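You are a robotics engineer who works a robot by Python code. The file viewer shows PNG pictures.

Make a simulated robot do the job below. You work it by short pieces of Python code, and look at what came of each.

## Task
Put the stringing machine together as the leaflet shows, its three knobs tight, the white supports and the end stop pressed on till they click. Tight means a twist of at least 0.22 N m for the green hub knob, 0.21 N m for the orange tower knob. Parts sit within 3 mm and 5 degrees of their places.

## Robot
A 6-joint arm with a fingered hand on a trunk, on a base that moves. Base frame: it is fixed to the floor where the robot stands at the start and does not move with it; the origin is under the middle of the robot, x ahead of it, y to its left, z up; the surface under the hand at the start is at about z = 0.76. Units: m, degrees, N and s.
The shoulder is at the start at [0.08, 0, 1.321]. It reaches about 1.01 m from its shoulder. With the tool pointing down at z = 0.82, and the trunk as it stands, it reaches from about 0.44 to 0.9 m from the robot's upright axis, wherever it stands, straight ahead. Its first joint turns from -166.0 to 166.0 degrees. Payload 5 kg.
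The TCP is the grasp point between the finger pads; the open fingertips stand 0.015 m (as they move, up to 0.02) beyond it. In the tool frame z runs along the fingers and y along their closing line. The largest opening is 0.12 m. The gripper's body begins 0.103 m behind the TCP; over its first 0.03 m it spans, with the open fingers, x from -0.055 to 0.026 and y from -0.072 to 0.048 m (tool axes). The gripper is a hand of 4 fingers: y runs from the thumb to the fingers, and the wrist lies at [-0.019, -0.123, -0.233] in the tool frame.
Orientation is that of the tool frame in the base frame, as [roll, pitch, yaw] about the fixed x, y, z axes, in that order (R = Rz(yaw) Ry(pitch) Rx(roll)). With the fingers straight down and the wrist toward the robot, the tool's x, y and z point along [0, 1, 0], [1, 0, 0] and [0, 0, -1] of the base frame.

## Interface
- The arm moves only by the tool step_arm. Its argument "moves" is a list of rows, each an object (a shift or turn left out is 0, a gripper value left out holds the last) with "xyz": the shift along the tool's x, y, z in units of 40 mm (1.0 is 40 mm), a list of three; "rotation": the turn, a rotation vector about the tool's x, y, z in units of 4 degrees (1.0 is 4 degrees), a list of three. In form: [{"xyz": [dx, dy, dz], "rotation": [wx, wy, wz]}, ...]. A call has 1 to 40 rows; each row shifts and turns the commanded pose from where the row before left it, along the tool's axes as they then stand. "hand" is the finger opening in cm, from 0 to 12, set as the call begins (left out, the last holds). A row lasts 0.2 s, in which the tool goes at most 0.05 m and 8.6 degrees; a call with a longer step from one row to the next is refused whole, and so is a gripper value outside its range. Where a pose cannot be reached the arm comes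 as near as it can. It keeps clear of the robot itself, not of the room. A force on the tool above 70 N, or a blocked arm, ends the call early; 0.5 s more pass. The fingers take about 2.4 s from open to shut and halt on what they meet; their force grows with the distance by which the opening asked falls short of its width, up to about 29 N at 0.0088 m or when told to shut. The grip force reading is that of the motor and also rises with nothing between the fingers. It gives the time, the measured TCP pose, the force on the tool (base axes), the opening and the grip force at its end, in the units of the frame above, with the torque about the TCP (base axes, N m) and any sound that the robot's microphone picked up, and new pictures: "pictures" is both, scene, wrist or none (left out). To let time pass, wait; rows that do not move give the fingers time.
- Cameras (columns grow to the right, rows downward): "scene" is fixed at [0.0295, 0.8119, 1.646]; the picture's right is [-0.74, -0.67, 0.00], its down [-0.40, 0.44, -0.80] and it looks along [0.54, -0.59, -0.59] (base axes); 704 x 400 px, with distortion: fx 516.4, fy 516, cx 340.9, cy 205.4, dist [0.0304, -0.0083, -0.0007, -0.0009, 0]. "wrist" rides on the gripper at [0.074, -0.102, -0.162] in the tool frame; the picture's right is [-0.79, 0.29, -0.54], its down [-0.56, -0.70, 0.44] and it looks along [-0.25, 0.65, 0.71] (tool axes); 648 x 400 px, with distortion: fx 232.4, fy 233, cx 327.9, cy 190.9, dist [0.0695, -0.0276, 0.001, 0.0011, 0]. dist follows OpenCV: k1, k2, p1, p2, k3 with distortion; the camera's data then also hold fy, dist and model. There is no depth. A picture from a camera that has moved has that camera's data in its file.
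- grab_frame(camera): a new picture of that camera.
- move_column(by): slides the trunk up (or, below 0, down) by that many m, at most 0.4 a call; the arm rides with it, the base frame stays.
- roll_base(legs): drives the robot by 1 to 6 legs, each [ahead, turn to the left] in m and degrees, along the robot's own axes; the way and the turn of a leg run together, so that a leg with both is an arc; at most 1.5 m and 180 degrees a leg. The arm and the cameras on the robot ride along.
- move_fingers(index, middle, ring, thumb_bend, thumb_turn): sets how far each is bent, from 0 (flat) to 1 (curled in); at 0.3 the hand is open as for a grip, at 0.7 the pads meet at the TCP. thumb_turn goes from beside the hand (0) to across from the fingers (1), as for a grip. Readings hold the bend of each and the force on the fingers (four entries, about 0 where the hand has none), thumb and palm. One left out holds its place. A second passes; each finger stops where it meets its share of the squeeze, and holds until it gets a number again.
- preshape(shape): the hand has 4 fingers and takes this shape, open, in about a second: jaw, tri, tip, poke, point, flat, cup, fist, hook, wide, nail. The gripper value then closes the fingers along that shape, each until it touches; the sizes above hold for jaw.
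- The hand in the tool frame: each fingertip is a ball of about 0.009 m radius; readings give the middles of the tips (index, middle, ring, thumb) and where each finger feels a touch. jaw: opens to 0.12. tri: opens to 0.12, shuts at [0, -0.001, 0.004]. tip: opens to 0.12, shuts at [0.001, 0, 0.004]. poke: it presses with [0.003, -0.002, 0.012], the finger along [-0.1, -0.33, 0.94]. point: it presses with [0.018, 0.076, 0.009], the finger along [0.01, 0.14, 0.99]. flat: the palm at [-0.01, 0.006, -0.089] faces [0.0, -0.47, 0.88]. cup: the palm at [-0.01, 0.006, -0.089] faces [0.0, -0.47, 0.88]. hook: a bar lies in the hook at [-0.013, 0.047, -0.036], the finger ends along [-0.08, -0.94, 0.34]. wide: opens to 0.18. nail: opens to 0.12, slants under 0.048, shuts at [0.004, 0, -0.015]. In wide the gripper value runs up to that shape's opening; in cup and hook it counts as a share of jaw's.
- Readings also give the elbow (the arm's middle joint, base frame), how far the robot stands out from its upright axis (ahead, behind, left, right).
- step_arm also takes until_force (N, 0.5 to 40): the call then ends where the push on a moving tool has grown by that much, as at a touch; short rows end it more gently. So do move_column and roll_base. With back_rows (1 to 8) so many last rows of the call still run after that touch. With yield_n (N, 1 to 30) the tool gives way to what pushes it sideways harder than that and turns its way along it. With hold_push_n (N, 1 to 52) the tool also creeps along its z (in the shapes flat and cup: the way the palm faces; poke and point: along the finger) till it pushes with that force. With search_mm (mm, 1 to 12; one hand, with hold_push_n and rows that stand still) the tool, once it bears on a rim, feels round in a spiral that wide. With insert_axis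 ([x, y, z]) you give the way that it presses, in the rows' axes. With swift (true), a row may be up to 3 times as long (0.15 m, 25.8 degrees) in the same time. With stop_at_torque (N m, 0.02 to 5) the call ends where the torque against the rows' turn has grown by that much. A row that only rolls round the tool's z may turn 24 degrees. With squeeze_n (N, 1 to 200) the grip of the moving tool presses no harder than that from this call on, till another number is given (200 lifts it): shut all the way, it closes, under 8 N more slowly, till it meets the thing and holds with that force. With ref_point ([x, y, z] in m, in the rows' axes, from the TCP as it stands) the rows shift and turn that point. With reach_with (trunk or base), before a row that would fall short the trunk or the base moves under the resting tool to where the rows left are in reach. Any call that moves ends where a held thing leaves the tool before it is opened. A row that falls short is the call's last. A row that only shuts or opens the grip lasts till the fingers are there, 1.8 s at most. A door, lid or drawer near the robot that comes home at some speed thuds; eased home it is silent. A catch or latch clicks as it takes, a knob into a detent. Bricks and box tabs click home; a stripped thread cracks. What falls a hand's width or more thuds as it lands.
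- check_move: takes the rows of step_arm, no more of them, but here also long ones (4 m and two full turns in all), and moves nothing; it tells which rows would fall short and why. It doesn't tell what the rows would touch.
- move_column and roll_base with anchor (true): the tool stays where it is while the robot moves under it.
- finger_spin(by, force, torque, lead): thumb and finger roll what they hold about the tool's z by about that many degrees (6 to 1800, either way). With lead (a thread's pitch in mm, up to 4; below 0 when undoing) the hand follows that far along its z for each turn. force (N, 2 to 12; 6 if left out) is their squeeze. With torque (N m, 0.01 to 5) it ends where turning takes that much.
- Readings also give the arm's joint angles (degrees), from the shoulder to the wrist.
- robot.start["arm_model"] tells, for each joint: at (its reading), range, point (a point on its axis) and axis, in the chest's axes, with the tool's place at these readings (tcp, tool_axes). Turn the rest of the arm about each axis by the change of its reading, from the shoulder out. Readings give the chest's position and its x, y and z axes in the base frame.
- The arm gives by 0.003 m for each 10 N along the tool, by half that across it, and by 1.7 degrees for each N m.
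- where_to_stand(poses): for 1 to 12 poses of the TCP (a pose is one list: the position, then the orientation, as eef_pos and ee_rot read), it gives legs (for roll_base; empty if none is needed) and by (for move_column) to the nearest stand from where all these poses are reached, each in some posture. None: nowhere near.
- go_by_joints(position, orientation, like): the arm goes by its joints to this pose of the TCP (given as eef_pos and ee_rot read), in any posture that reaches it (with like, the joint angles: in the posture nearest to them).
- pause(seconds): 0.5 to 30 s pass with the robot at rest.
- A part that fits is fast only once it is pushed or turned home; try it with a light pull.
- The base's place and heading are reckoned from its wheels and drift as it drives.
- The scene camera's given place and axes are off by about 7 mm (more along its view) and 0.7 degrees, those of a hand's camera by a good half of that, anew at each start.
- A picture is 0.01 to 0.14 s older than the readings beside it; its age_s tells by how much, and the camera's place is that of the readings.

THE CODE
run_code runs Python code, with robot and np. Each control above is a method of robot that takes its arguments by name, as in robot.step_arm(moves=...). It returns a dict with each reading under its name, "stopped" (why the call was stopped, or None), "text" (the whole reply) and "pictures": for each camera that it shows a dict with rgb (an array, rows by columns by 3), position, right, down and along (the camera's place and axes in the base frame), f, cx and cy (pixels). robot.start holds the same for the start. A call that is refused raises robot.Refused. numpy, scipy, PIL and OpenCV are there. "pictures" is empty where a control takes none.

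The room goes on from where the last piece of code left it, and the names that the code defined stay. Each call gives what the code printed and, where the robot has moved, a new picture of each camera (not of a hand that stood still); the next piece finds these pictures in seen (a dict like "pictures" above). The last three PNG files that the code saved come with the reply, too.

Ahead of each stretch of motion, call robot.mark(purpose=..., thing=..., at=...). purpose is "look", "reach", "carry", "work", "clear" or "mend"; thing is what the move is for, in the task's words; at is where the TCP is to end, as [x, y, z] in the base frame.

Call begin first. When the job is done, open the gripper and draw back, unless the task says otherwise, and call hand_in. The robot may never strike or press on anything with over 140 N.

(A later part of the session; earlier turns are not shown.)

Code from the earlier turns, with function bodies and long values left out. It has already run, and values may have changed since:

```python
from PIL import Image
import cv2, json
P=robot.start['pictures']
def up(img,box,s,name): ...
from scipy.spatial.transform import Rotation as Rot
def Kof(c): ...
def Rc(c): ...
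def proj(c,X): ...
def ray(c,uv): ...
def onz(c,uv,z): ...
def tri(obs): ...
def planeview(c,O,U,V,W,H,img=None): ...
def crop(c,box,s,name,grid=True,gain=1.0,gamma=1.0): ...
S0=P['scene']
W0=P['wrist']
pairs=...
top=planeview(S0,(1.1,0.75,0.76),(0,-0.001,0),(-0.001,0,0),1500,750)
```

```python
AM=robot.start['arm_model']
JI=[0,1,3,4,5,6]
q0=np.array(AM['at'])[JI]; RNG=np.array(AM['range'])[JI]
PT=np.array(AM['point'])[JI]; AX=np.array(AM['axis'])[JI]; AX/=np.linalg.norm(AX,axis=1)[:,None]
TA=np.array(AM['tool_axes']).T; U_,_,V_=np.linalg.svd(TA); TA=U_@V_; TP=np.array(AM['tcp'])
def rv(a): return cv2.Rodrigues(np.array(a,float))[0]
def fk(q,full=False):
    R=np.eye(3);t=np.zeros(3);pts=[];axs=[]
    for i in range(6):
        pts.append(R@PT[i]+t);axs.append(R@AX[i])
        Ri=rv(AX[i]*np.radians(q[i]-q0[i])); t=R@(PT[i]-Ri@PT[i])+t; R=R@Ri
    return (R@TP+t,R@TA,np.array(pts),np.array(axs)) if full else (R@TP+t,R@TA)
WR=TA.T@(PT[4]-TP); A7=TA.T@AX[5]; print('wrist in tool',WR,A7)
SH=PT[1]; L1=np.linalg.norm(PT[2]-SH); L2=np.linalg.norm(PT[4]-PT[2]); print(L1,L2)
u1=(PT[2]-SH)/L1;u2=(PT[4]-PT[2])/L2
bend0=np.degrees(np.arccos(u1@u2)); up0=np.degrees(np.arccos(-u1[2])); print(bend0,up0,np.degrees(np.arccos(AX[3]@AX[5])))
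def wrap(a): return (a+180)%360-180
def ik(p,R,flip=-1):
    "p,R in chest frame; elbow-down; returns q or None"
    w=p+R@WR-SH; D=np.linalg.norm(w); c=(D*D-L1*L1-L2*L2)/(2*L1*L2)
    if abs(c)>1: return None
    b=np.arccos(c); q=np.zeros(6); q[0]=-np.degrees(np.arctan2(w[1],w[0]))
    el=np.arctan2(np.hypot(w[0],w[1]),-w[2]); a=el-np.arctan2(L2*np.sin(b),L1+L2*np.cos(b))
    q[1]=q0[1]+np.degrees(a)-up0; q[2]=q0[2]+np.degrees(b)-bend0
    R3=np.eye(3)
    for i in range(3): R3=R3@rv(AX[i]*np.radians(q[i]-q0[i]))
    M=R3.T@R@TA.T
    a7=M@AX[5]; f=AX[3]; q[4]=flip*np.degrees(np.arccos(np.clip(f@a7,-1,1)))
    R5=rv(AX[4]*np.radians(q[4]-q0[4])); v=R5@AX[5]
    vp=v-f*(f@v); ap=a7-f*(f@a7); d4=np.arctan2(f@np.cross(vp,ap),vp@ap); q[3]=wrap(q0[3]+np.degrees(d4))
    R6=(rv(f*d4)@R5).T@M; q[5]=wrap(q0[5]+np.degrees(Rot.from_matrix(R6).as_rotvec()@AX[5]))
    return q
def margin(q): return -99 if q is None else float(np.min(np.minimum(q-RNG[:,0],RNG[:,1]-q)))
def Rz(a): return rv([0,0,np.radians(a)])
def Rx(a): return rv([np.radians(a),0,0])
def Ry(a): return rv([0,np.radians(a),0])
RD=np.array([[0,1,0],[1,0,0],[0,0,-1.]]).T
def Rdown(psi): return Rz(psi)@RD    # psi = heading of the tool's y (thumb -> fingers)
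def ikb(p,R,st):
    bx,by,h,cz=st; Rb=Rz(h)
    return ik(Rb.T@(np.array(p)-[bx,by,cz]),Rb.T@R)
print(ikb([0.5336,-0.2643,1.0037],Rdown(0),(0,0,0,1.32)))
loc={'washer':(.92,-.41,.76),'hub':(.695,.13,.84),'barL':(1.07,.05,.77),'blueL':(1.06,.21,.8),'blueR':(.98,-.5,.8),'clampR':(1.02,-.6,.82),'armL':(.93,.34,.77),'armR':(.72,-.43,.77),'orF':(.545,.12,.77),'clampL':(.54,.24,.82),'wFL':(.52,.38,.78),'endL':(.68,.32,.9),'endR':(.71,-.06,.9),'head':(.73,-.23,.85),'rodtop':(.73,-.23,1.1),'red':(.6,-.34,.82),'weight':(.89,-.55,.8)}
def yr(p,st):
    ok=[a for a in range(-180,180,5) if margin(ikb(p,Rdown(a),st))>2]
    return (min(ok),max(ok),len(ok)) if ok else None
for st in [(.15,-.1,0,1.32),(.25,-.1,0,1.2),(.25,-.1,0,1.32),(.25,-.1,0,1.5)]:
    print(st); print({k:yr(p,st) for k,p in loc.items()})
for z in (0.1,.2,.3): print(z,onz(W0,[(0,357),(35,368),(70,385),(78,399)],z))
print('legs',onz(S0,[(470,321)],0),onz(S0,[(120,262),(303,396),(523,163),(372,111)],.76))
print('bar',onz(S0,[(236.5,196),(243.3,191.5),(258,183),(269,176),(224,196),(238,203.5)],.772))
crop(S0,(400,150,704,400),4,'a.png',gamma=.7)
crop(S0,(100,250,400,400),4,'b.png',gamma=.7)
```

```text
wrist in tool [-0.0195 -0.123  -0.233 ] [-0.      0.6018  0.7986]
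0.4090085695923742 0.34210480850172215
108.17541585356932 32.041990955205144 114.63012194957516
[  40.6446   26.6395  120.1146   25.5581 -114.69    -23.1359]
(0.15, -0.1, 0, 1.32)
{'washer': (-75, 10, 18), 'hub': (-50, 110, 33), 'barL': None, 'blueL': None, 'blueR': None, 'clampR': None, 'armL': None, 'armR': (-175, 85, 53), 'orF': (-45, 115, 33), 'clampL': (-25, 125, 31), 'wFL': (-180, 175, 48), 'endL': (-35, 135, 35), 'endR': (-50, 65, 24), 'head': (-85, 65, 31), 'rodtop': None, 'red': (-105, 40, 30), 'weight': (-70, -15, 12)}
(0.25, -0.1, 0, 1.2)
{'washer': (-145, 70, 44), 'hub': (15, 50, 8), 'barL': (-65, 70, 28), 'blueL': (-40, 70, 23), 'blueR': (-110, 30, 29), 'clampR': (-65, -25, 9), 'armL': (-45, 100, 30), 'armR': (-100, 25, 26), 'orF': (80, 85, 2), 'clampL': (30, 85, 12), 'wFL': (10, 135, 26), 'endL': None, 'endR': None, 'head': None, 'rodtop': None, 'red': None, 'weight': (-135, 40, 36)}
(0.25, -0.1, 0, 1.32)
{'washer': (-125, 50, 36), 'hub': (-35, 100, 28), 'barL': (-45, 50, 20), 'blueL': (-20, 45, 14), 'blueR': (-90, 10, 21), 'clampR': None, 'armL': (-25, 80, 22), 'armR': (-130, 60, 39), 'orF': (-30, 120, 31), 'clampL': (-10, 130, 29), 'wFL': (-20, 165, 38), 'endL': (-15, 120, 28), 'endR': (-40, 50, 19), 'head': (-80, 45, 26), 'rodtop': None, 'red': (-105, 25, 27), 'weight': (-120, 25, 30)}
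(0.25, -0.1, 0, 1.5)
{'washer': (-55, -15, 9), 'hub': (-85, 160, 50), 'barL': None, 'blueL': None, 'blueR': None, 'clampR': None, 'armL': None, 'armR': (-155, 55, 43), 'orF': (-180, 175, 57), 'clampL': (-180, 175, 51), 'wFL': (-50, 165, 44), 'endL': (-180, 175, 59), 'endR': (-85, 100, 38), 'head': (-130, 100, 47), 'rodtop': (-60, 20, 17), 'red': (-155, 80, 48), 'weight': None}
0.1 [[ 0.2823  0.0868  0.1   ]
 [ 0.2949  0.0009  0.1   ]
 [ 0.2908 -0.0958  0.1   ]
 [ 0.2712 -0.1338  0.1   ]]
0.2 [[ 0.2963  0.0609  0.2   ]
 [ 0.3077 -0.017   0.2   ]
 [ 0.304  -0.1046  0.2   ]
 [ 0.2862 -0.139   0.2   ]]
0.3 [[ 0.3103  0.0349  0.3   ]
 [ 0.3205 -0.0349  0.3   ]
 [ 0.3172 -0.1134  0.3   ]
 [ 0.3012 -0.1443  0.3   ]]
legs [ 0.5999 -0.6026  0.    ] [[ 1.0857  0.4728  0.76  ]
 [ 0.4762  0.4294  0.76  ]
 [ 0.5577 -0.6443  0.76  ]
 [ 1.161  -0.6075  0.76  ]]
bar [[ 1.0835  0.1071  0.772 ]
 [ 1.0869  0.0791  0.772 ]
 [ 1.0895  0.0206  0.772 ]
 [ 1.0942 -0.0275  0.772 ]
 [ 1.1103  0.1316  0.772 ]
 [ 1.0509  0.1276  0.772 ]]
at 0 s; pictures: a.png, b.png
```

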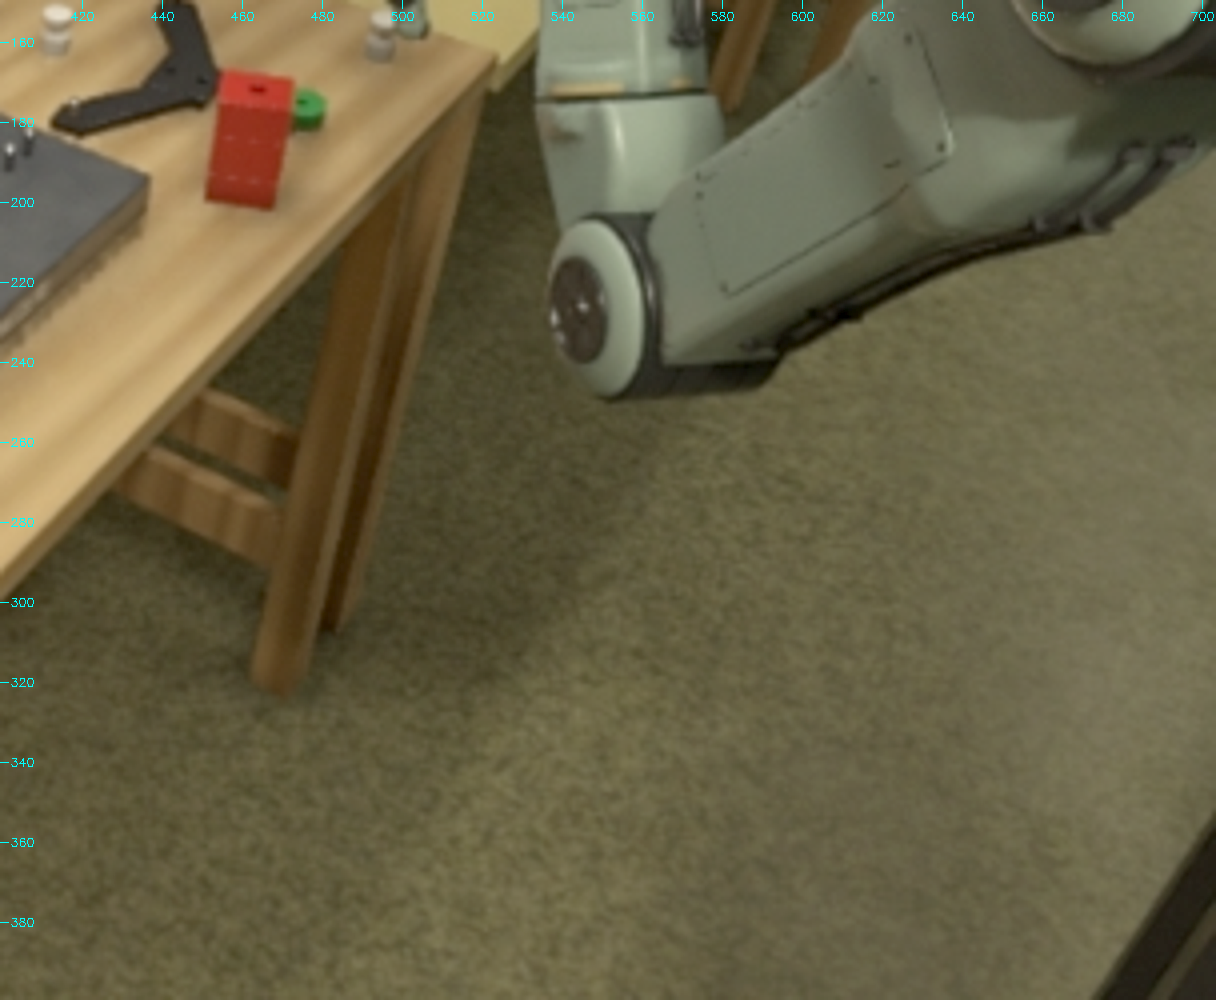

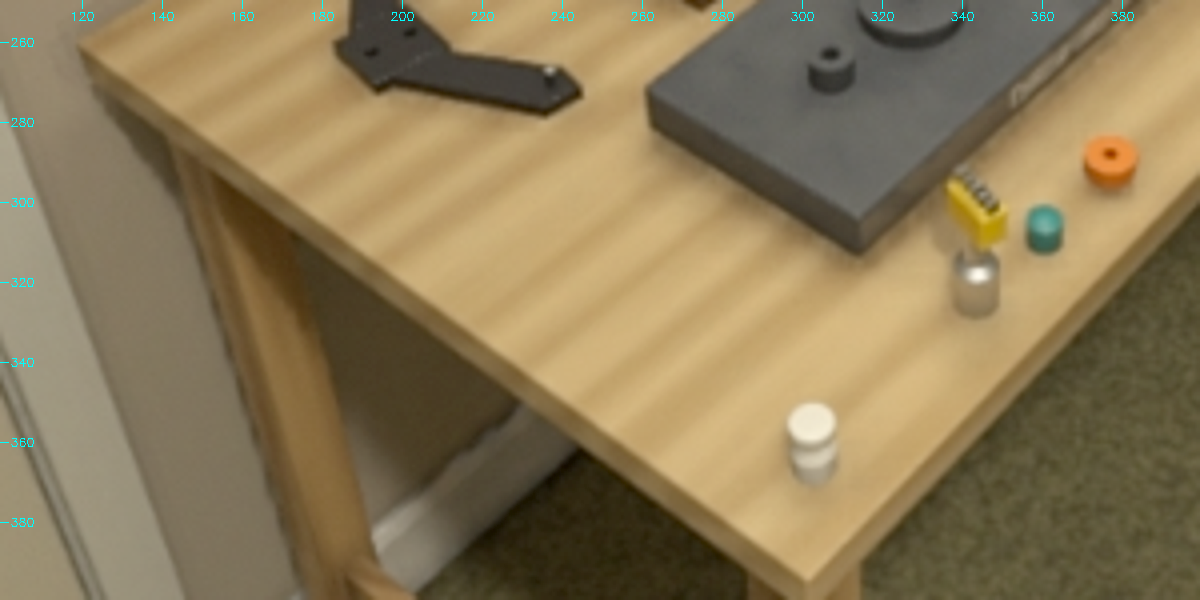

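```python
def hgt(c,foot,top,z0):
    F=onz(c,foot,z0); zs=np.arange(z0,z0+.4,.0005); uv=proj(c,np.c_[np.full_like(zs,F[0]),np.full_like(zs,F[1]),zs]); i=np.argmin(np.linalg.norm(uv-top,axis=1)); return F,round(zs[i]-z0,4),np.round(uv[i]-top,1)
print('skirting',onz(S0,[(244,369.5),(205,398)],0), onz(S0,[(228,358),(193,381)],0.08))
print('blueL',hgt(S0,(205.7,222.5),(202.3,202.7),.76),hgt(S0,(224.8,219.3),(222.4,199.8),.76))
print('blueL top',onz(S0,[(202.3,202.7),(222.4,199.8),(220.3,191.8),(200.8,194.6),(206.5,197.9),(216.4,196.3)],.82))
print('rod',hgt(S0,(276.8,229.8),(270.3,152),.795))
print('barpins',hgt(S0,(236.5,196),(233.7,173),.772),hgt(S0,(243.3,191.5),(240.2,163.5),.772),hgt(S0,(258,183),(257.6,175),.772),hgt(S0,(238,207.5),(237.6,203.5),.76))
print('stand',onz(S0,[(258,201.7),(306.6,226.5),(391,163.5)],.762))
print('clampL',hgt(S0,(343.7,324),(344,298),.76))
print('red',hgt(S0,(451,199.6),(454.3,175.5),.76))
print('base',hgt(S0,(314.5,313.5),(314,304.5),.76))
crop(S0,(230,130,320,230),11,'a.png',gamma=.7)
crop(S0,(340,0,560,130),5,'b.png',gamma=.7)
crop(S0,(0,130,260,400),4,'c.png',gamma=.7)
```

```text
skirting [[1.1026 0.1719 0.    ]
 [1.1117 0.3399 0.    ]] [[1.1321 0.2106 0.08  ]
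 [1.145  0.3515 0.08  ]]
blueL (array([1.0602, 0.2341, 0.76  ]), np.float64(0.0675), array([-0.5,  0.1])) (array([1.033 , 0.1899, 0.76  ]), np.float64(0.0665), array([-0.9,  0.1]))
blueL top [[1.0688 0.2277 0.82  ]
 [1.0397 0.1829 0.82  ]
 [1.0749 0.1634 0.82  ]
 [1.1035 0.2079 0.82  ]
 [1.079  0.2067 0.82  ]
 [1.0652 0.1839 0.82  ]]
rod (array([0.8575, 0.151 , 0.795 ]), np.float64(0.234), array([-0.9,  0.1]))
barpins (array([1.0835, 0.1071, 0.772 ]), np.float64(0.0795), array([-0.6,  0.1])) (array([1.0869, 0.0791, 0.772 ]), np.float64(0.0965), array([-0.7,  0.2])) (array([1.0895, 0.0206, 0.772 ]), np.float64(0.0285), array([-0.5,  0.1])) (array([1.0496, 0.1305, 0.76  ]), np.float64(0.014), array([-0.2,  0.1]))
stand [[ 1.0268  0.0751  0.762 ]
 [ 0.8402  0.061   0.762 ]
 [ 0.8704 -0.3522  0.762 ]]
clampL (array([0.5372, 0.2453, 0.76  ]), np.float64(0.082), array([-0.2, -0. ]))
red (array([ 0.6188, -0.3144,  0.76  ]), np.float64(0.084), array([0.5, 0.1]))
base (array([0.6061, 0.267 , 0.76  ]), np.float64(0.0295), array([ 0.1, -0.1]))
at 0 s; pictures: a.png, b.png, c.png
```

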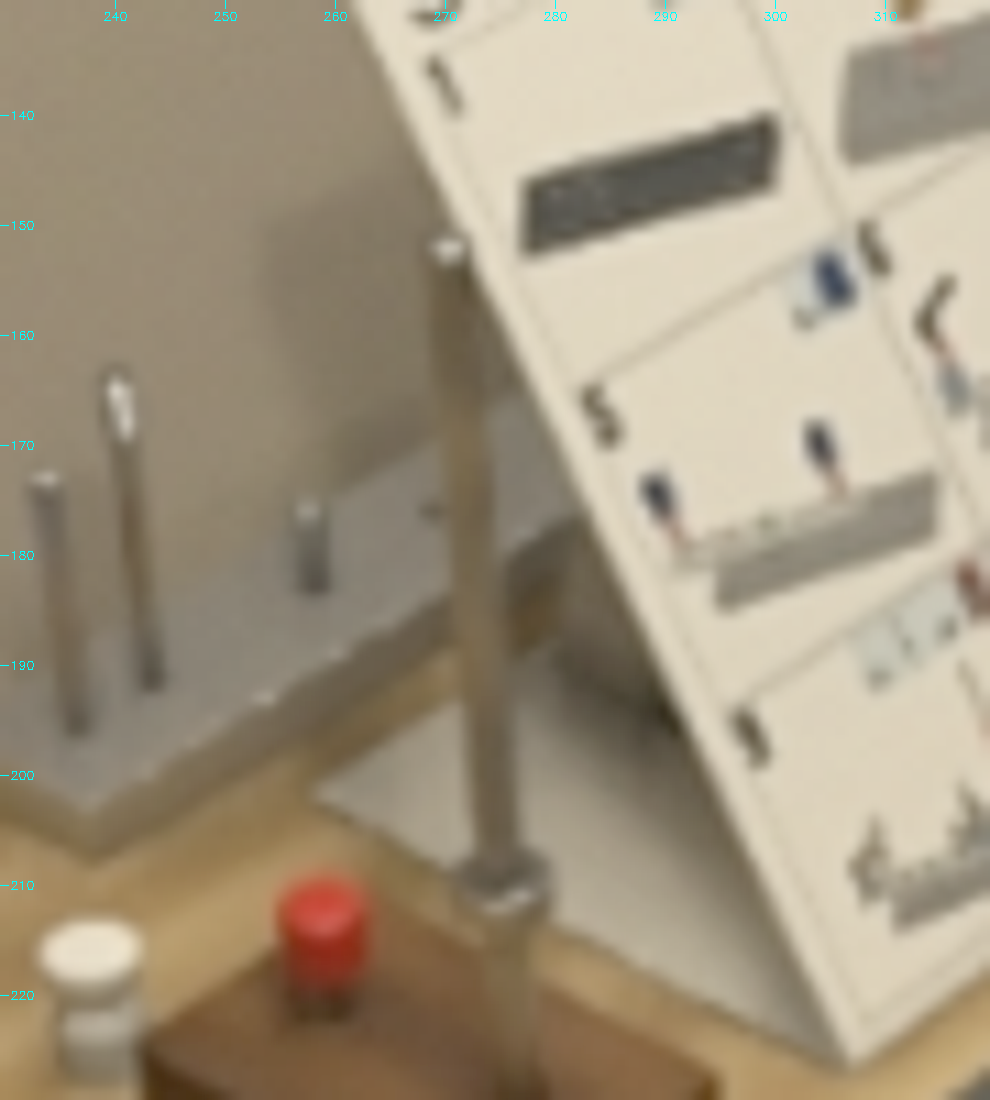

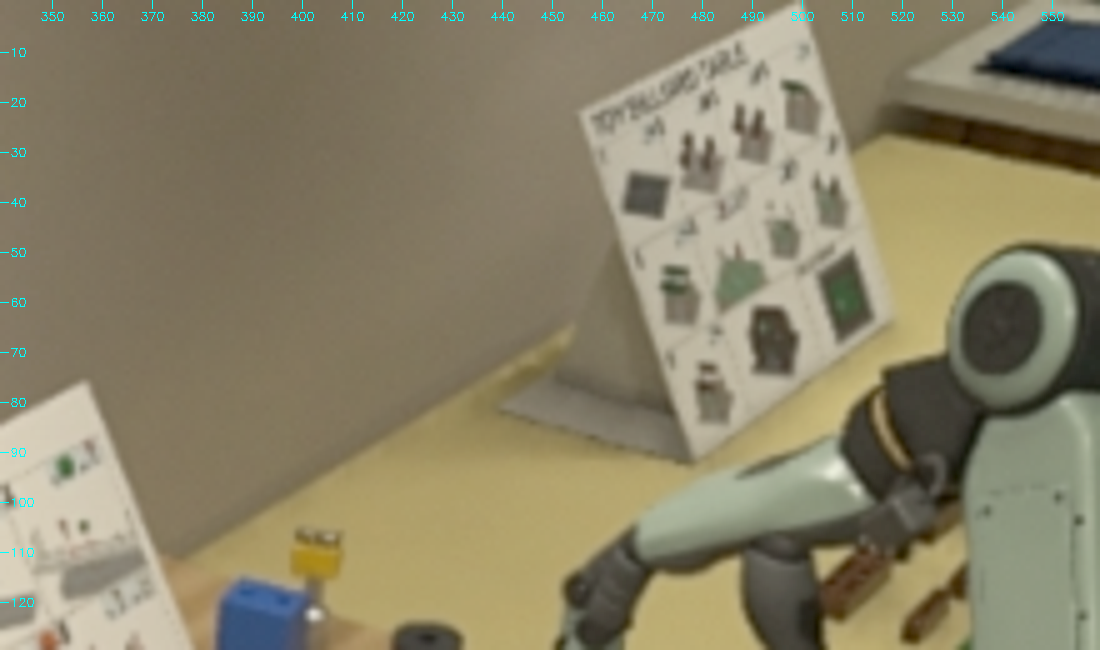

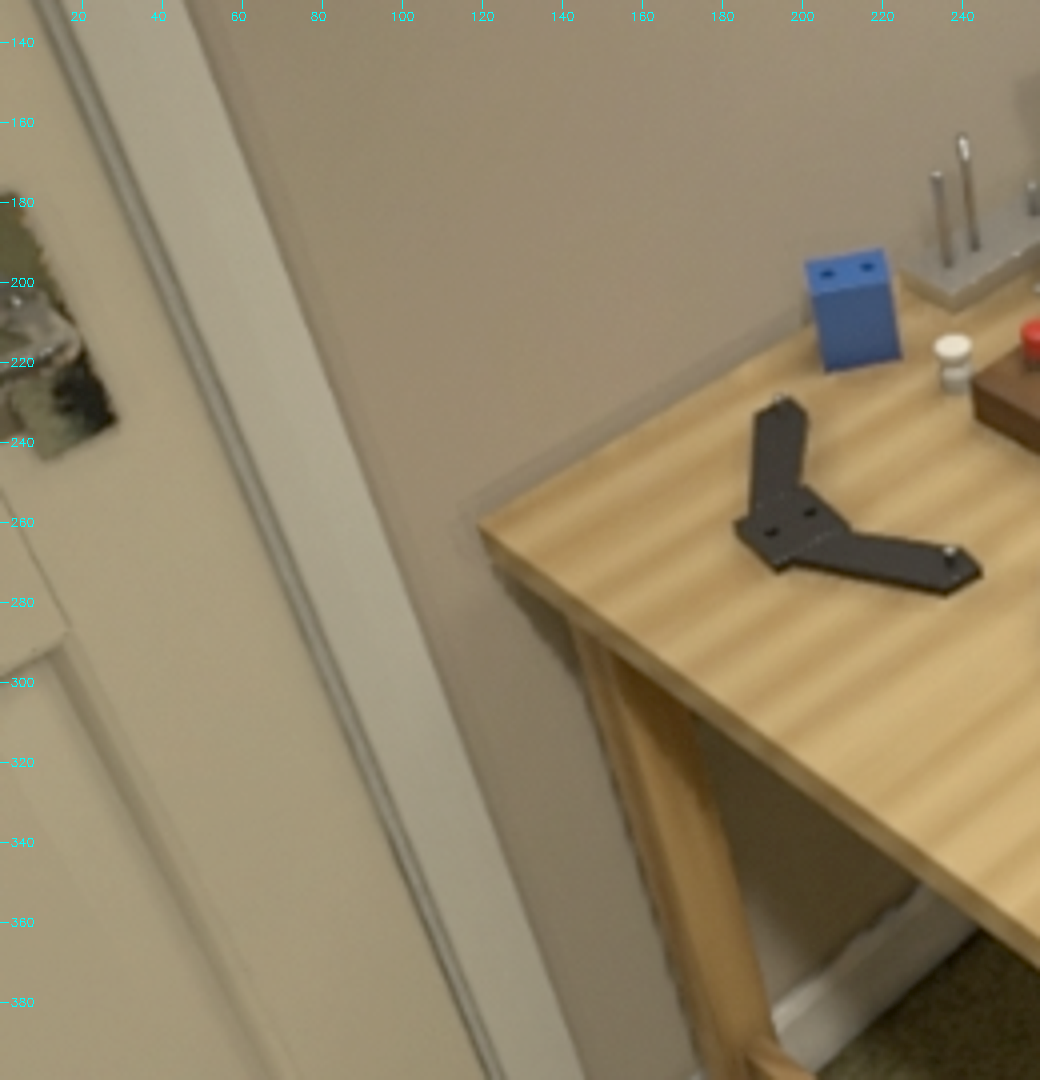

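```python
import time
LOG=[];PIC={}
last=robot.start
def note(r,show=True):
    global last
    last=r; LOG.append({k:v for k,v in r.items() if k!='pictures'})
    if show: print('t',r['t'],'pos',r['eef_pos'],'rot',r['ee_rot'],'F',r['wrist_force'],'T',r['wrist_torque'],'w',r['width'],'ff',r['finger_force'],'q',r['joint angles'],'stop',r['stopped'])
    return r
robot.mark(purpose='reach',thing='washer',at=[0.92,-0.41,0.765])
r=robot.roll_base(legs=[[0.14,-30],[0.14,30]]); note(r,False); print(r['text'])
g=robot.grab_frame(camera='wrist'); print(g.keys()); print(g['text'])
```

```text
t: 3.9
eef_pos: [0.7925, -0.3364, 1.0055]
ee_rot: [-179.9, 0.0, 89.7]
wrist_force: [-0.2, -0.2, 0.0]
wrist_torque: [-0.01, 0.01, -0.01]
width: 0.1197
finger_force: 0.0
shape: jaw
bend: [0.3, 0.3, 0.3, 0.3, 0.97]
finger forces: [0.0, 0.1, 0.0, 0.0, 0.1, 0.0]
fingertips: [[0.0076, 0.0678, 0.0048], [-0.0133, 0.0697, 0.0052], [-0.0361, 0.0686, -0.0003], [0.0002, -0.0691, 0.0021]]
joint angles: [40.6, 26.7, 0.0, 120.0, 25.5, -114.6, -23.2]
elbow: [0.5032, -0.2129, 0.974]
trunk travel left (down, up): [-0.6, 0.24]
robot x, y, heading: [0.2632, -0.0718, -0.5]
stands out: [0.625, 0.296, 0.338, 0.338]
chest position: [0.2608, -0.0711, 1.3206]
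chest axes: [[1.0, -0.0047, 0.0006], [0.0047, 1.0, 0.0003], [-0.0006, -0.0003, 1.0]]
dict_keys(['stopped', 'text', 'taken', 'pictures'])
taken
at 4 s; pictures: scene, wrist
```

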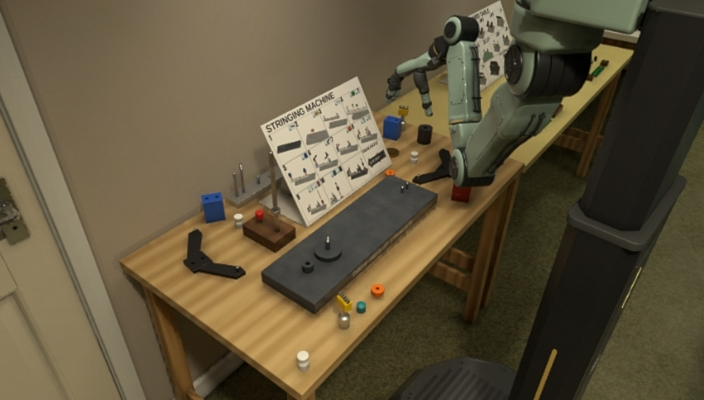

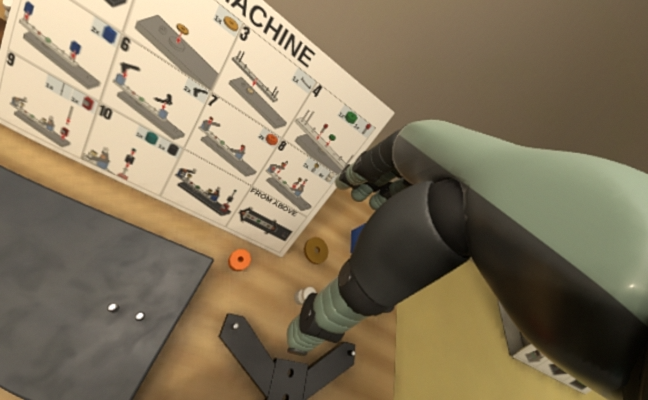

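```python
W1=seen['wrist'];S1=seen['scene']
VIEWS={'W0':(W0,robot.start),'W1':(W1,last)}
print({k:v for k,v in W1.items() if k!='rgb'})
crop(W1,(190,90,410,290),5.5,'c.png')
def leafview(c,BL,BR,TR,s=3.6):
    BL,BR,TR=map(np.array,(BL,BR,TR)); U=BR-BL; V=BR-TR; W=int(np.linalg.norm(U)*1000*s);H=int(np.linalg.norm(V)*1000*s)
    return planeview(c,BL-V,U/W,V/H,W,H)
BR=onz(W1,(284,255),.76); print(BR)
TRc,e=tri([(W0,(431.8,71)),(W1,(395,112.5))]);print(TRc,e)
im=leafview(W1,BR+[-0.028,0.412,0],BR,TRc)
Image.fromarray(im).save('a.png')
```

```text
{'position': array([ 0.6919, -0.2623,  1.1651]), 'right': array([ 0.2848, -0.7912,  0.5412]), 'down': array([-0.703 , -0.5562, -0.443 ]), 'along': array([ 0.6516, -0.2543, -0.7147]), 'f': 232.4, 'cx': 327.9, 'cy': 190.9, 'fy': 233.0, 'dist': array([ 0.0695, -0.0276,  0.001 ,  0.0011,  0.    ]), 'model': 'radial', 'age_s': 0.018}
[ 0.8675 -0.3737  0.76  ]
[ 0.98   -0.3466  1.0419] [array([1.3, 1.1]), array([-2.1, -1.8])]
at 4 s; pictures: c.png, a.png
```

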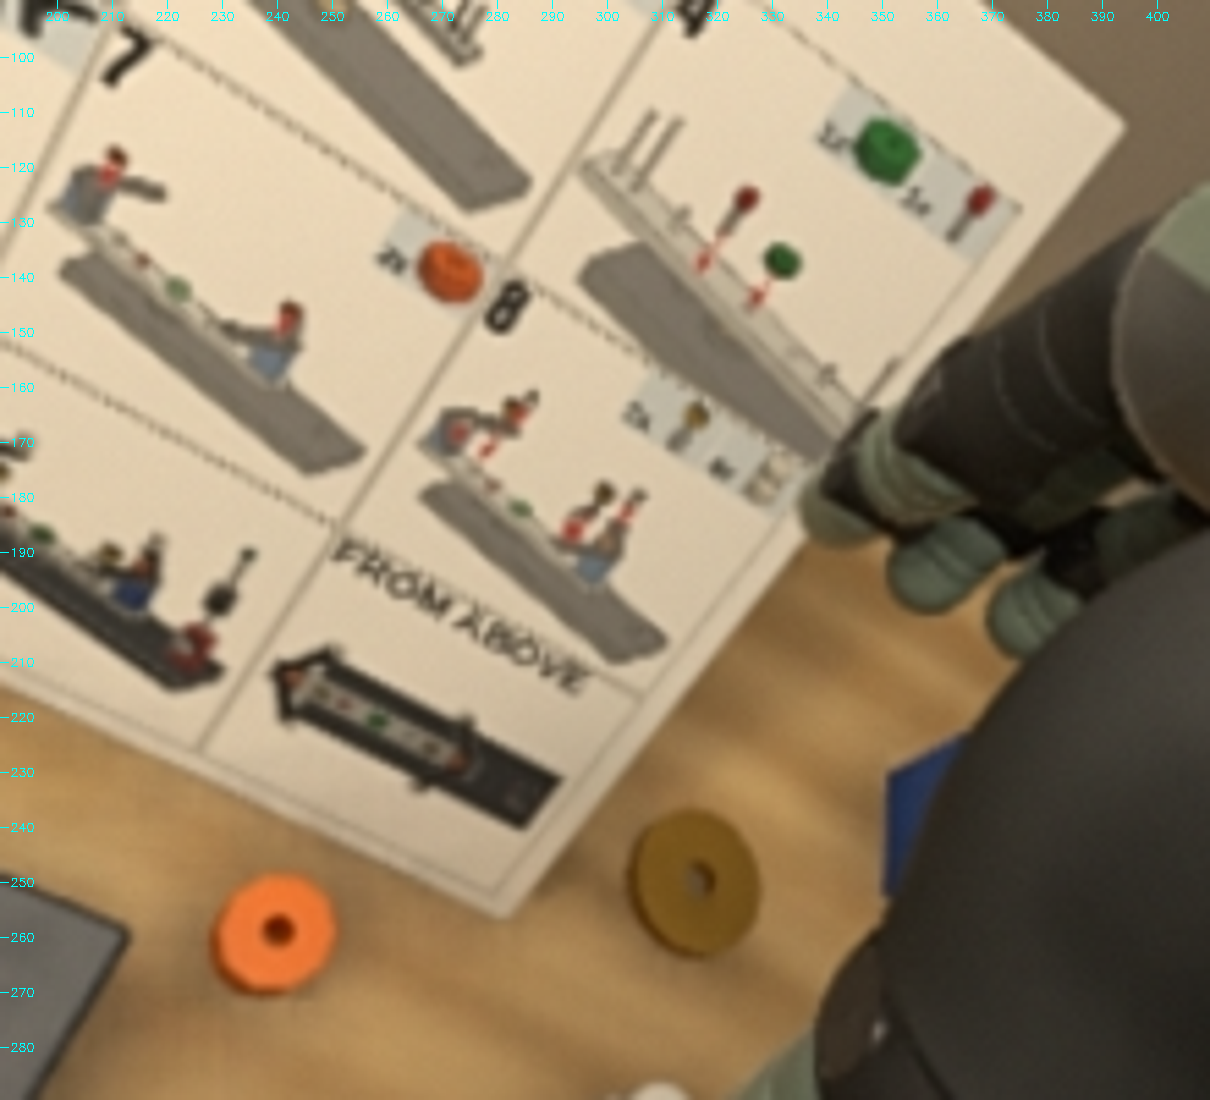

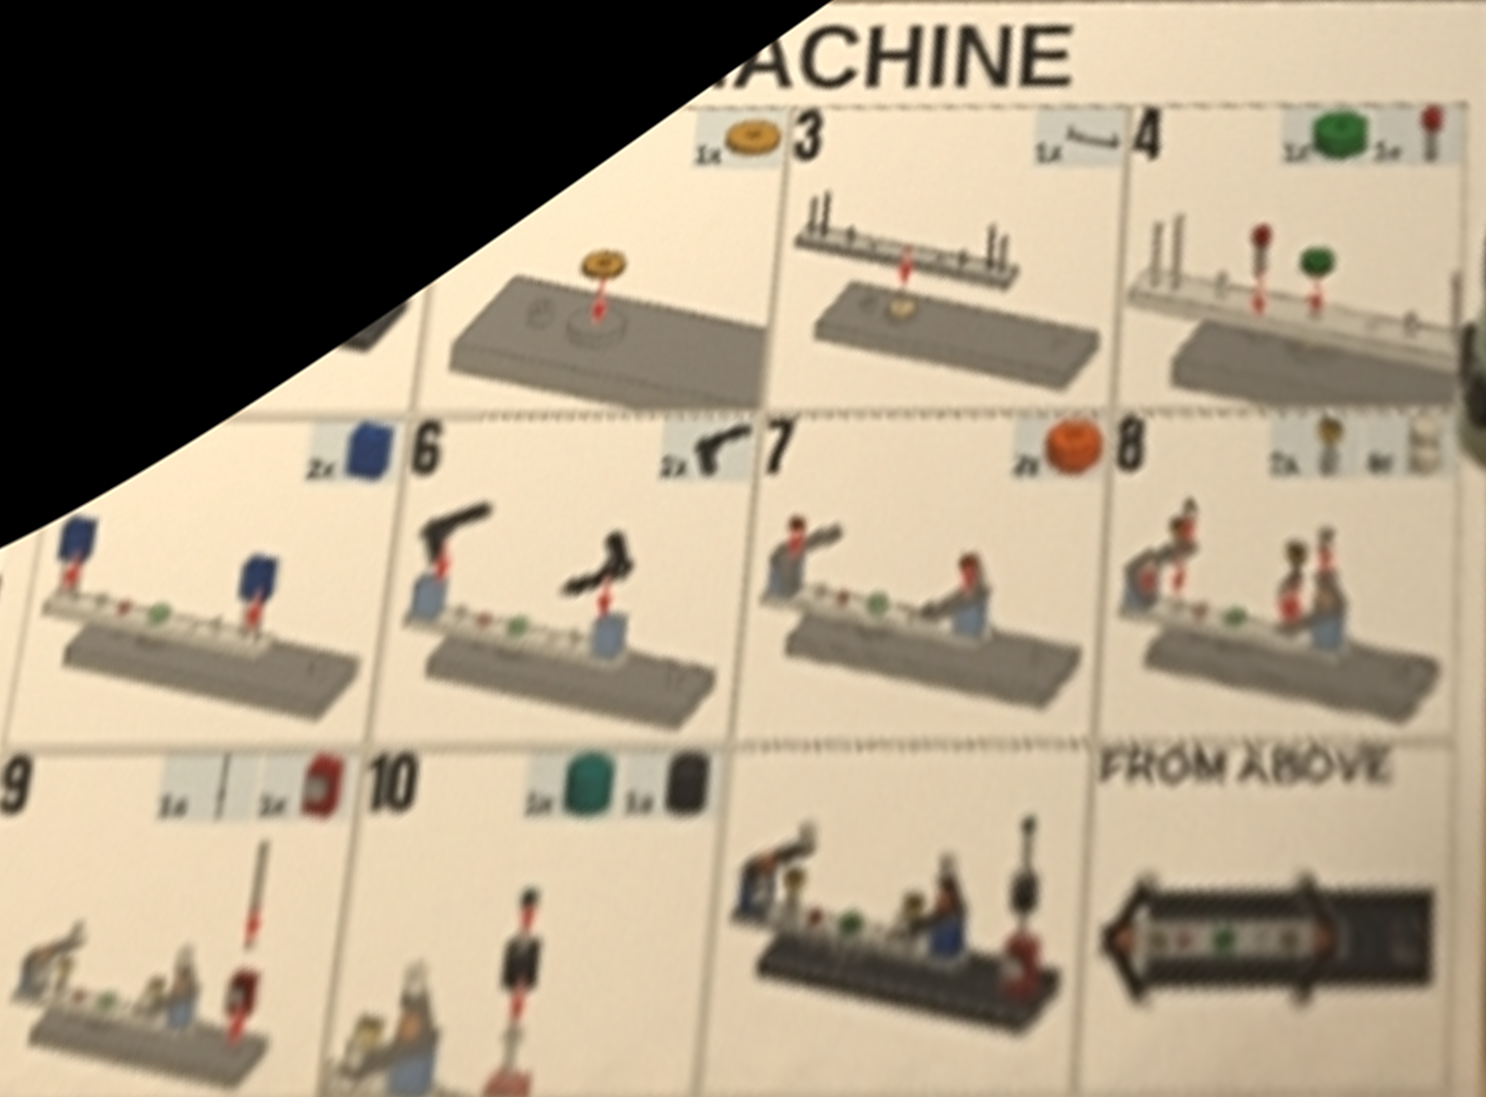

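```python
def pose(r=None):
    r=r or last
    return np.array(r['eef_pos'],float),Rot.from_euler('xyz',r['ee_rot'],degrees=True).as_matrix()
for n,(c,r) in VIEWS.items():
    p,R=pose(r); print(n,R.T@(c['position']-p),(Rc(c)@R).round(4).tolist())
def drawc(im,box,s,uv,col=(255,0,255),closed=False,r=None):
    pts=((np.atleast_2d(uv)-box[:2]+.5)*s-.5)
    if r is not None:
        for q in pts: cv2.circle(im,(int(round(q[0])),int(round(q[1]))),int(r),col,1,cv2.LINE_AA)
    else: cv2.polylines(im,[np.round(pts*16).astype(np.int32)],closed,col,1,cv2.LINE_AA,4)
def ball(c,X,rad):
    d=X-c['position'];D=np.linalg.norm(d);d/=D;a=np.cross(d,[0,0,1.]);a/=np.linalg.norm(a);b=np.cross(d,a)
    t=np.linspace(0,2*np.pi,40)[:,None]; return proj(c,X+rad*(a*np.cos(t)+b*np.sin(t)))
p,R=pose()
box=np.array((270,150,410,370));s=5
im=crop(W1,box,s,None,gamma=.7)
for f in last['fingertips']: drawc(im,box,s,ball(W1,p+R@f,.009))
Image.fromarray(im).save('a.png')
crop(W1,(90,240,370,400),5,'b.png',gamma=.8)
```

```text
W0 [ 0.0745 -0.1019 -0.1619] [[-0.7894, 0.2881, -0.5421], [-0.5593, -0.7014, 0.4418], [-0.253, 0.6519, 0.7149]]
W1 [ 0.0736 -0.1013 -0.1594] [[-0.7897, 0.288, -0.5417], [-0.5599, -0.6994, 0.4443], [-0.2509, 0.6541, 0.7135]]
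at 4 s; pictures: a.png, b.png
```

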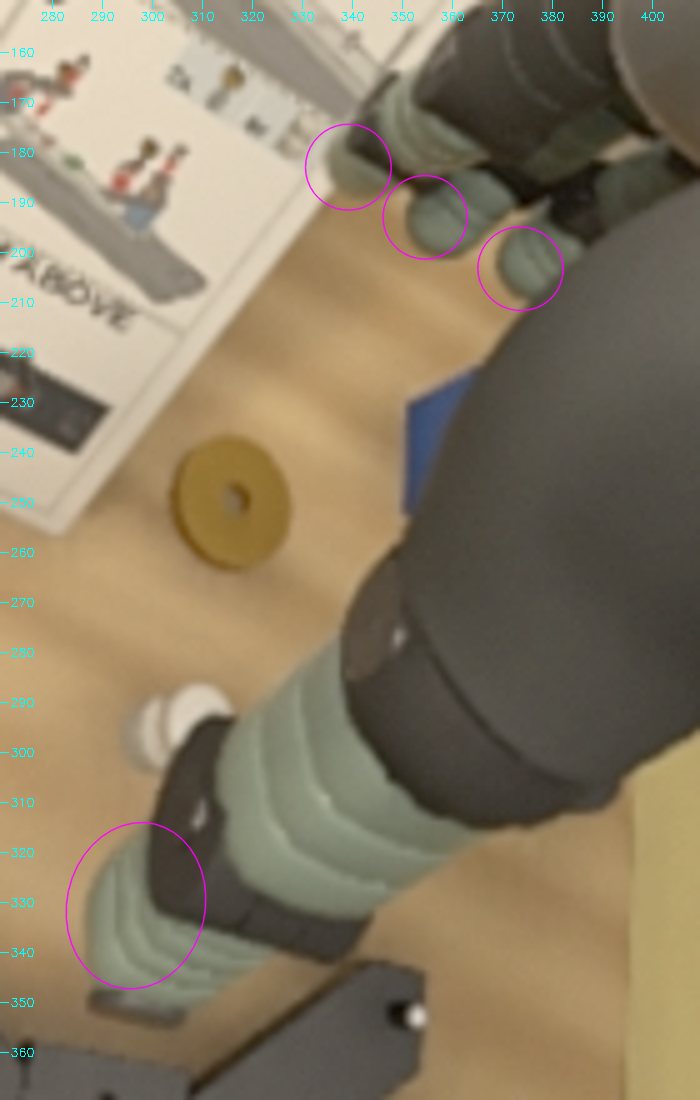

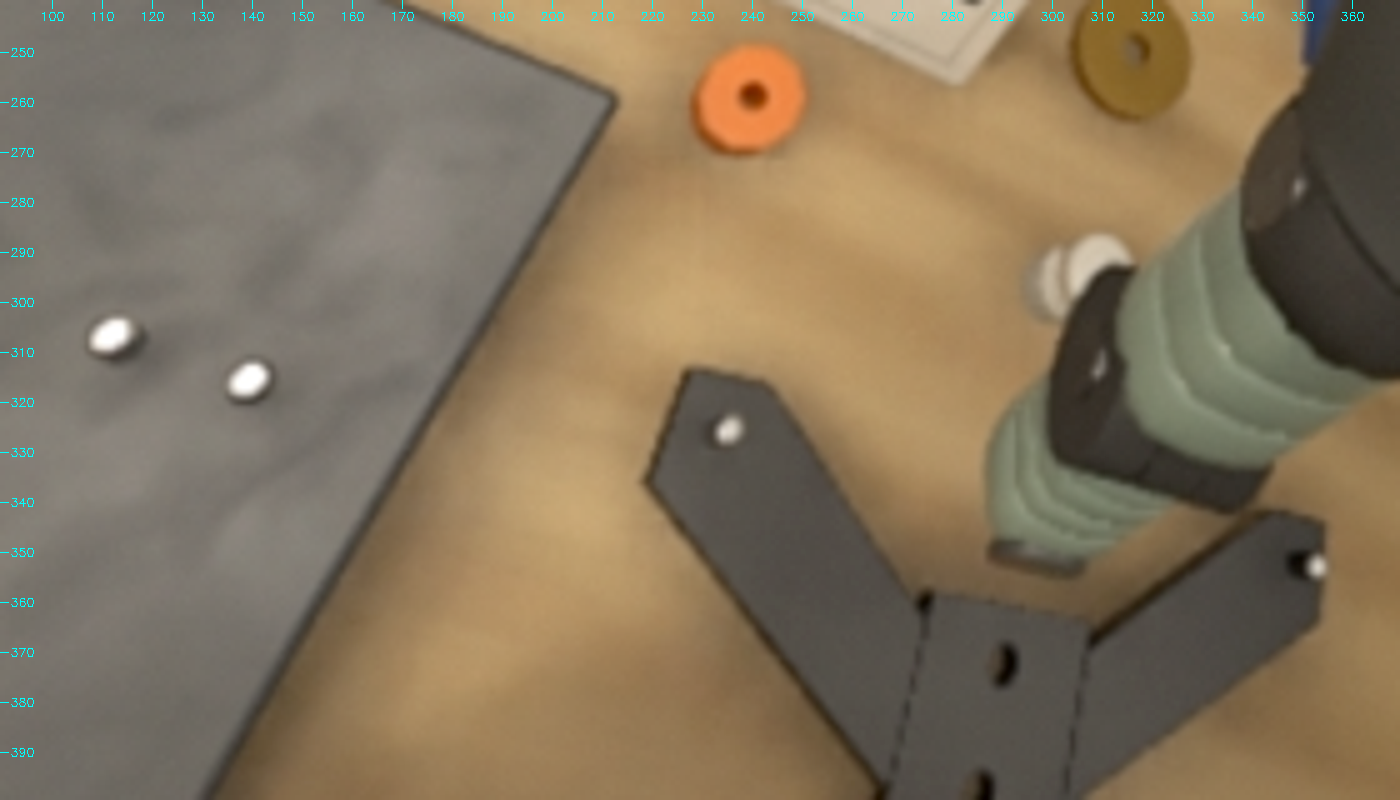

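```python
gs=[robot.grab_frame(camera='wrist')['pictures']['wrist'] for i in range(4)]
for c in [g['pictures']['wrist']]+gs: print(c['position'],c['right'],c['down'],c['along'],c['age_s'])
print(np.std(gs[0]['rgb'].astype(float)-gs[1]['rgb']))
ss=[robot.grab_frame(camera='scene')['pictures']['scene'] for i in range(2)]
print(np.std(ss[0]['rgb'].astype(float)-ss[1]['rgb']))
q=np.array(last['joint angles'])[JI]; pf,Rf=fk(q); CA=np.array(last['chest axes']).T
print(np.array(last['chest position'])+pf, last['eef_pos'])
print([m for m in dir(robot) if not m.startswith('_')])
r=robot.check_move(moves=[{'xyz':[0,2.5,3]}]); print(r)
```

```text
[ 0.6919 -0.2623  1.1651] [ 0.2848 -0.7912  0.5412] [-0.703  -0.5562 -0.443 ] [ 0.6516 -0.2543 -0.7147] 0.018
[ 0.6919 -0.2623  1.1651] [ 0.2848 -0.7912  0.5412] [-0.703  -0.5562 -0.443 ] [ 0.6516 -0.2543 -0.7147] 0.018
[ 0.6919 -0.2623  1.1651] [ 0.2848 -0.7912  0.5412] [-0.703  -0.5562 -0.443 ] [ 0.6516 -0.2543 -0.7147] 0.018
[ 0.6919 -0.2623  1.1651] [ 0.2848 -0.7912  0.5412] [-0.703  -0.5562 -0.443 ] [ 0.6516 -0.2543 -0.7147] 0.018
[ 0.6919 -0.2623  1.1651] [ 0.2848 -0.7912  0.5412] [-0.703  -0.5562 -0.443 ] [ 0.6516 -0.2543 -0.7147] 0.018
1.7301362401886724
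1.0950821908944346
[ 0.7951 -0.3357  1.0043] [0.7925, -0.3364, 1.0055]
['Refused', 'start']
{'stopped': None, 'text': 'every row is in reach\nfingertips at the last pose, as now bent (base frame): [[0.961, -0.33, 0.88], [0.962, -0.352, 0.879], [0.962, -0.374, 0.884], [0.824, -0.337, 0.882]]', 'every row is in reach': '', 'fingertips at the last pose, as now bent (base frame)': [[0.961, -0.33, 0.88], [0.962, -0.352, 0.879], [0.962, -0.374, 0.884], [0.824, -0.337, 0.882]], 'pictures': {}}
at 4 s; pictures: scene, wrist
```

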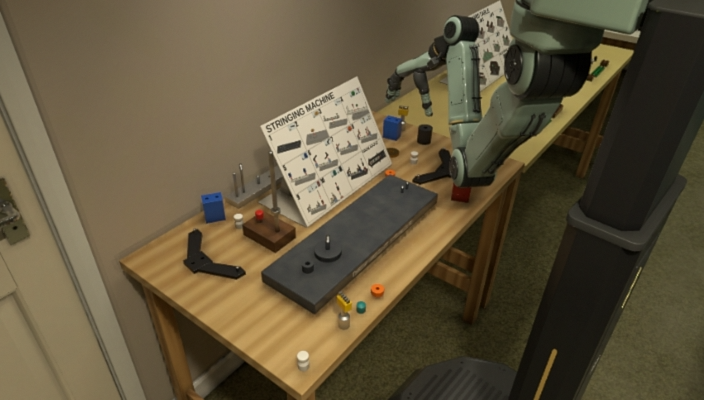

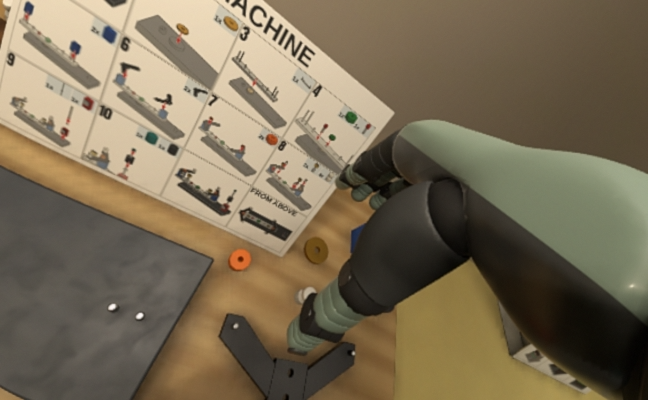

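```python
from scipy.spatial.transform import Slerp
from scipy.interpolate import CubicSpline, PchipInterpolator
CT=np.array([0.074,-0.102,-0.162])
CMD=[np.array([0.7935,-0.3360,1.0040]),Rdown(-0.27)]
def stand(r=None):
    r=r or last; cp=r['chest position']; a=r['chest axes'][0]
    return (cp[0],cp[1],np.degrees(np.arctan2(a[1],a[0])),cp[2])
def path(wps,v=0.18,w=30,start=None,blend=0.04,nmin=2):
    "poses along a rounded polyline, eased in and out"
    Ps=[np.array(x[0],float) for x in [start or CMD]+list(wps)]; Rs=[x[1] for x in [start or CMD]+list(wps)]
    T=[0]
    for i in range(1,len(Ps)):
        T.append(T[-1]+max(np.linalg.norm(Ps[i]-Ps[i-1])/v,np.degrees(Rot.from_matrix(Rs[i-1].T@Rs[i]).magnitude())/w,1e-4))
    T=np.array(T); sl=Slerp(T,Rot.from_matrix(np.array(Rs))); Pa=np.array(Ps)
    tot=T[-1]; ta=min(.5,tot); dur=tot+ta; n=max(nmin,int(np.ceil(dur/.2)))
    def sfun(t):
        if t<ta: return t*t/(2*ta)
        if t>dur-ta: return tot-(dur-t)**2/(2*ta)
        return t-ta/2
    out=[]
    for k in range(1,n+1):
        s=np.clip(sfun(dur*k/n),0,tot); h=min(blend/v,s,tot-s); ss=np.clip(s+np.linspace(-h,h,9),0,tot)
        out.append((np.stack([np.interp(ss,T,Pa[:,j]) for j in range(3)],1).mean(0),sl(ss).mean().as_matrix()))
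    return out
def torows(ps,start=None):
    p,R=start or CMD; rows=[]
    for p1,R1 in ps:
        rows.append({'xyz':[float(x) for x in R.T@(p1-p)/.04],'rotation':[float(x) for x in np.degrees(Rot.from_matrix(R.T@R1).as_rotvec())/4]}); p,R=p1,R1
    return rows
def armpts(p,R,st=None):
    st=st or stand(); q=ikb(p,R,st)
    if q is None: return None,None
    _,_,pts,_=fk(q,True); return q,(Rz(st[2])@pts.T).T+[st[0],st[1],st[3]]
def report(ps,st=None):
    qs=[armpts(p,R,st) for p,R in ps]; m=[round(margin(q)) for q,_ in qs]
    print('rows',len(ps),'joint margin',min(m),'at',int(np.argmin(m)),'low elbow',min([(round(a[2][2],3),a[2][:2].round(3).tolist()) for _,a in qs if a is not None],default=None),'end q',qs[-1][0])
    return min(m)
def resync(r=None):
    p,R=pose(r); CMD[0]=p;CMD[1]=R
def run(ps,show=True,check=True,**kw):
    rows=torows(ps)
    for i in range(0,len(rows),40):
        if check:
            c=robot.check_move(moves=rows[i:i+40])
            if 'every row is in reach' not in c['text']: print(c['text']); raise RuntimeError('reach')
        r=robot.step_arm(moves=rows[i:i+40],**kw); note(r,show)
        extra=[k for k in r if k not in robot.start and k not in('pictures',)]
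        if extra: print({k:r[k] for k in extra})
        if r['stopped']: resync(); return r
        CMD[0],CMD[1]=ps[min(i+40,len(ps))-1][0].copy(),ps[min(i+40,len(ps))-1][1].copy()
    p,R=pose()
    if show: print('   meas-cmd mm',((p-CMD[0])*1000).round(1),'deg',np.degrees(Rot.from_matrix(R@CMD[1].T).as_rotvec()).round(2))
    return r
def go(wps,v=0.18,w=30,blend=0.04,**kw): return run(path(wps,v,w,blend=blend),**kw)
def snap(name,n=3):
    cs=[robot.grab_frame(camera='wrist')['pictures']['wrist'] for i in range(n)]
    c=dict(cs[-1]); c['rgb']=np.mean([x['rgb'] for x in cs],0).round().astype(np.uint8); c['cmd']=(CMD[0].copy(),CMD[1].copy()); c['r']={k:v for k,v in last.items() if k!='pictures'}
    VIEWS[name]=(c,c['r']); return c
def ssnap(n=3):
    cs=[robot.grab_frame(camera='scene')['pictures']['scene'] for i in range(n)]
    c=dict(cs[-1]); c['rgb']=np.mean([x['rgb'] for x in cs],0).round().astype(np.uint8); return c
print('washer',onz(W1,(316.3,249.7),.765),onz(S0,(391.8,152),.765),'blue',onz(W1,[(351,230),(350.5,252)],.76))
ps=path([((0.885,-0.425,0.875),Rdown(-5))]); report(ps)
robot.mark(purpose='reach',thing='washer',at=[0.915,-0.425,0.775])
r=note(robot.preshape(shape='nail')); print(r['text'])
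run(ps,hand=6.2); print(last['text'])
W2=snap('W2')
```

```text
washer [ 0.9081 -0.4287  0.765 ] [ 0.9103 -0.4076  0.765 ] blue [[ 1.0017 -0.4969  0.76  ]
 [ 0.9501 -0.51    0.76  ]]
rows 8 joint margin 1 at 0 low elbow (np.float64(0.972), [0.503, -0.211]) end q [ 40.5094  29.6474  87.712   20.6462 -86.1897 -31.3566]
t 4.8 pos [0.7928, -0.3365, 1.0052] rot [-179.9, 0.0, 89.7] F [0.4, 0.3, -0.2] T [0.01, 0.02, 0.01] w 0.1129 ff 0.2 q [40.6, 26.6, 0.0, 120.1, 25.5, -114.6, -23.1] stop None
t: 4.8
eef_pos: [0.7928, -0.3365, 1.0052]
ee_rot: [-179.9, 0.0, 89.7]
wrist_force: [0.4, 0.3, -0.2]
wrist_torque: [0.01, 0.02, 0.01]
width: 0.1129
finger_force: 0.2
shape: nail
bend: [0.31, 0.92, 0.92, 0.3, 0.97]
finger forces: [0.0, 0.0, 0.0, 0.0, 0.0, 0.0]
fingertips: [[-0.0005, 0.068, 0.003], [-0.0121, -0.0042, -0.0546], [-0.0329, -0.0093, -0.0601], [0.0, -0.0704, 0.0017]]
joint angles: [40.6, 26.6, 0.0, 120.1, 25.5, -114.6, -23.1]
elbow: [0.5024, -0.2163, 0.9743]
trunk travel left (down, up): [-0.6, 0.24]
robot x, y, heading: [0.2632, -0.0718, -0.5]
stands out: [0.613, 0.296, 0.338, 0.338]
chest position: [0.2596, -0.0708, 1.3201]
chest axes: [[1.0, -0.0051, 0.0001], [0.0051, 1.0, 0.0002], [-0.0001, -0.0002, 1.0]]
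t 6.9 pos [0.884, -0.4273, 0.874] rot [-179.8, 0.0, 85.2] F [0.7, -0.5, 0.2] T [-0.03, -0.03, 0.03] w 0.0622 ff 0.0 q [40.6, 30.1, 0.0, 86.9, 20.7, -86.3, -31.8] stop None
{"joints allow a turn about the tool's z of": [150.0, -80.0]}
   meas-cmd mm [-1.  -2.3 -1. ] deg [0.02 0.2  0.2 ]
t: 6.9
eef_pos: [0.884, -0.4273, 0.874]
ee_rot: [-179.8, 0.0, 85.2]
wrist_force: [0.7, -0.5, 0.2]
wrist_torque: [-0.03, -0.03, 0.03]
width: 0.0622
finger_force: 0.0
shape: nail
bend: [0.53, 0.93, 0.95, 0.44, 1.0]
finger forces: [0.0, 0.1, 0.1, 0.0, 0.0, 0.0]
fingertips: [[-0.0006, 0.0391, -0.003], [-0.0118, -0.0036, -0.0548], [-0.0336, -0.0082, -0.0655], [-0.0005, -0.0408, -0.0048]]
joint angles: [40.6, 30.1, 0.0, 86.9, 20.7, -86.3, -31.8]
elbow: [0.5194, -0.2246, 0.9878]
joints allow a turn about the tool's z of: [150.0, -80.0]
trunk travel left (down, up): [-0.6, 0.24]
robot x, y, heading: [0.2632, -0.0718, -0.5]
stands out: [0.703, 0.296, 0.338, 0.422]
chest position: [0.2597, -0.0707, 1.3201]
chest axes: [[1.0, -0.0051, 0.0], [0.0051, 1.0, 0.0001], [0.0, -0.0001, 1.0]]
at 7 s; pictures: scene, wrist
```

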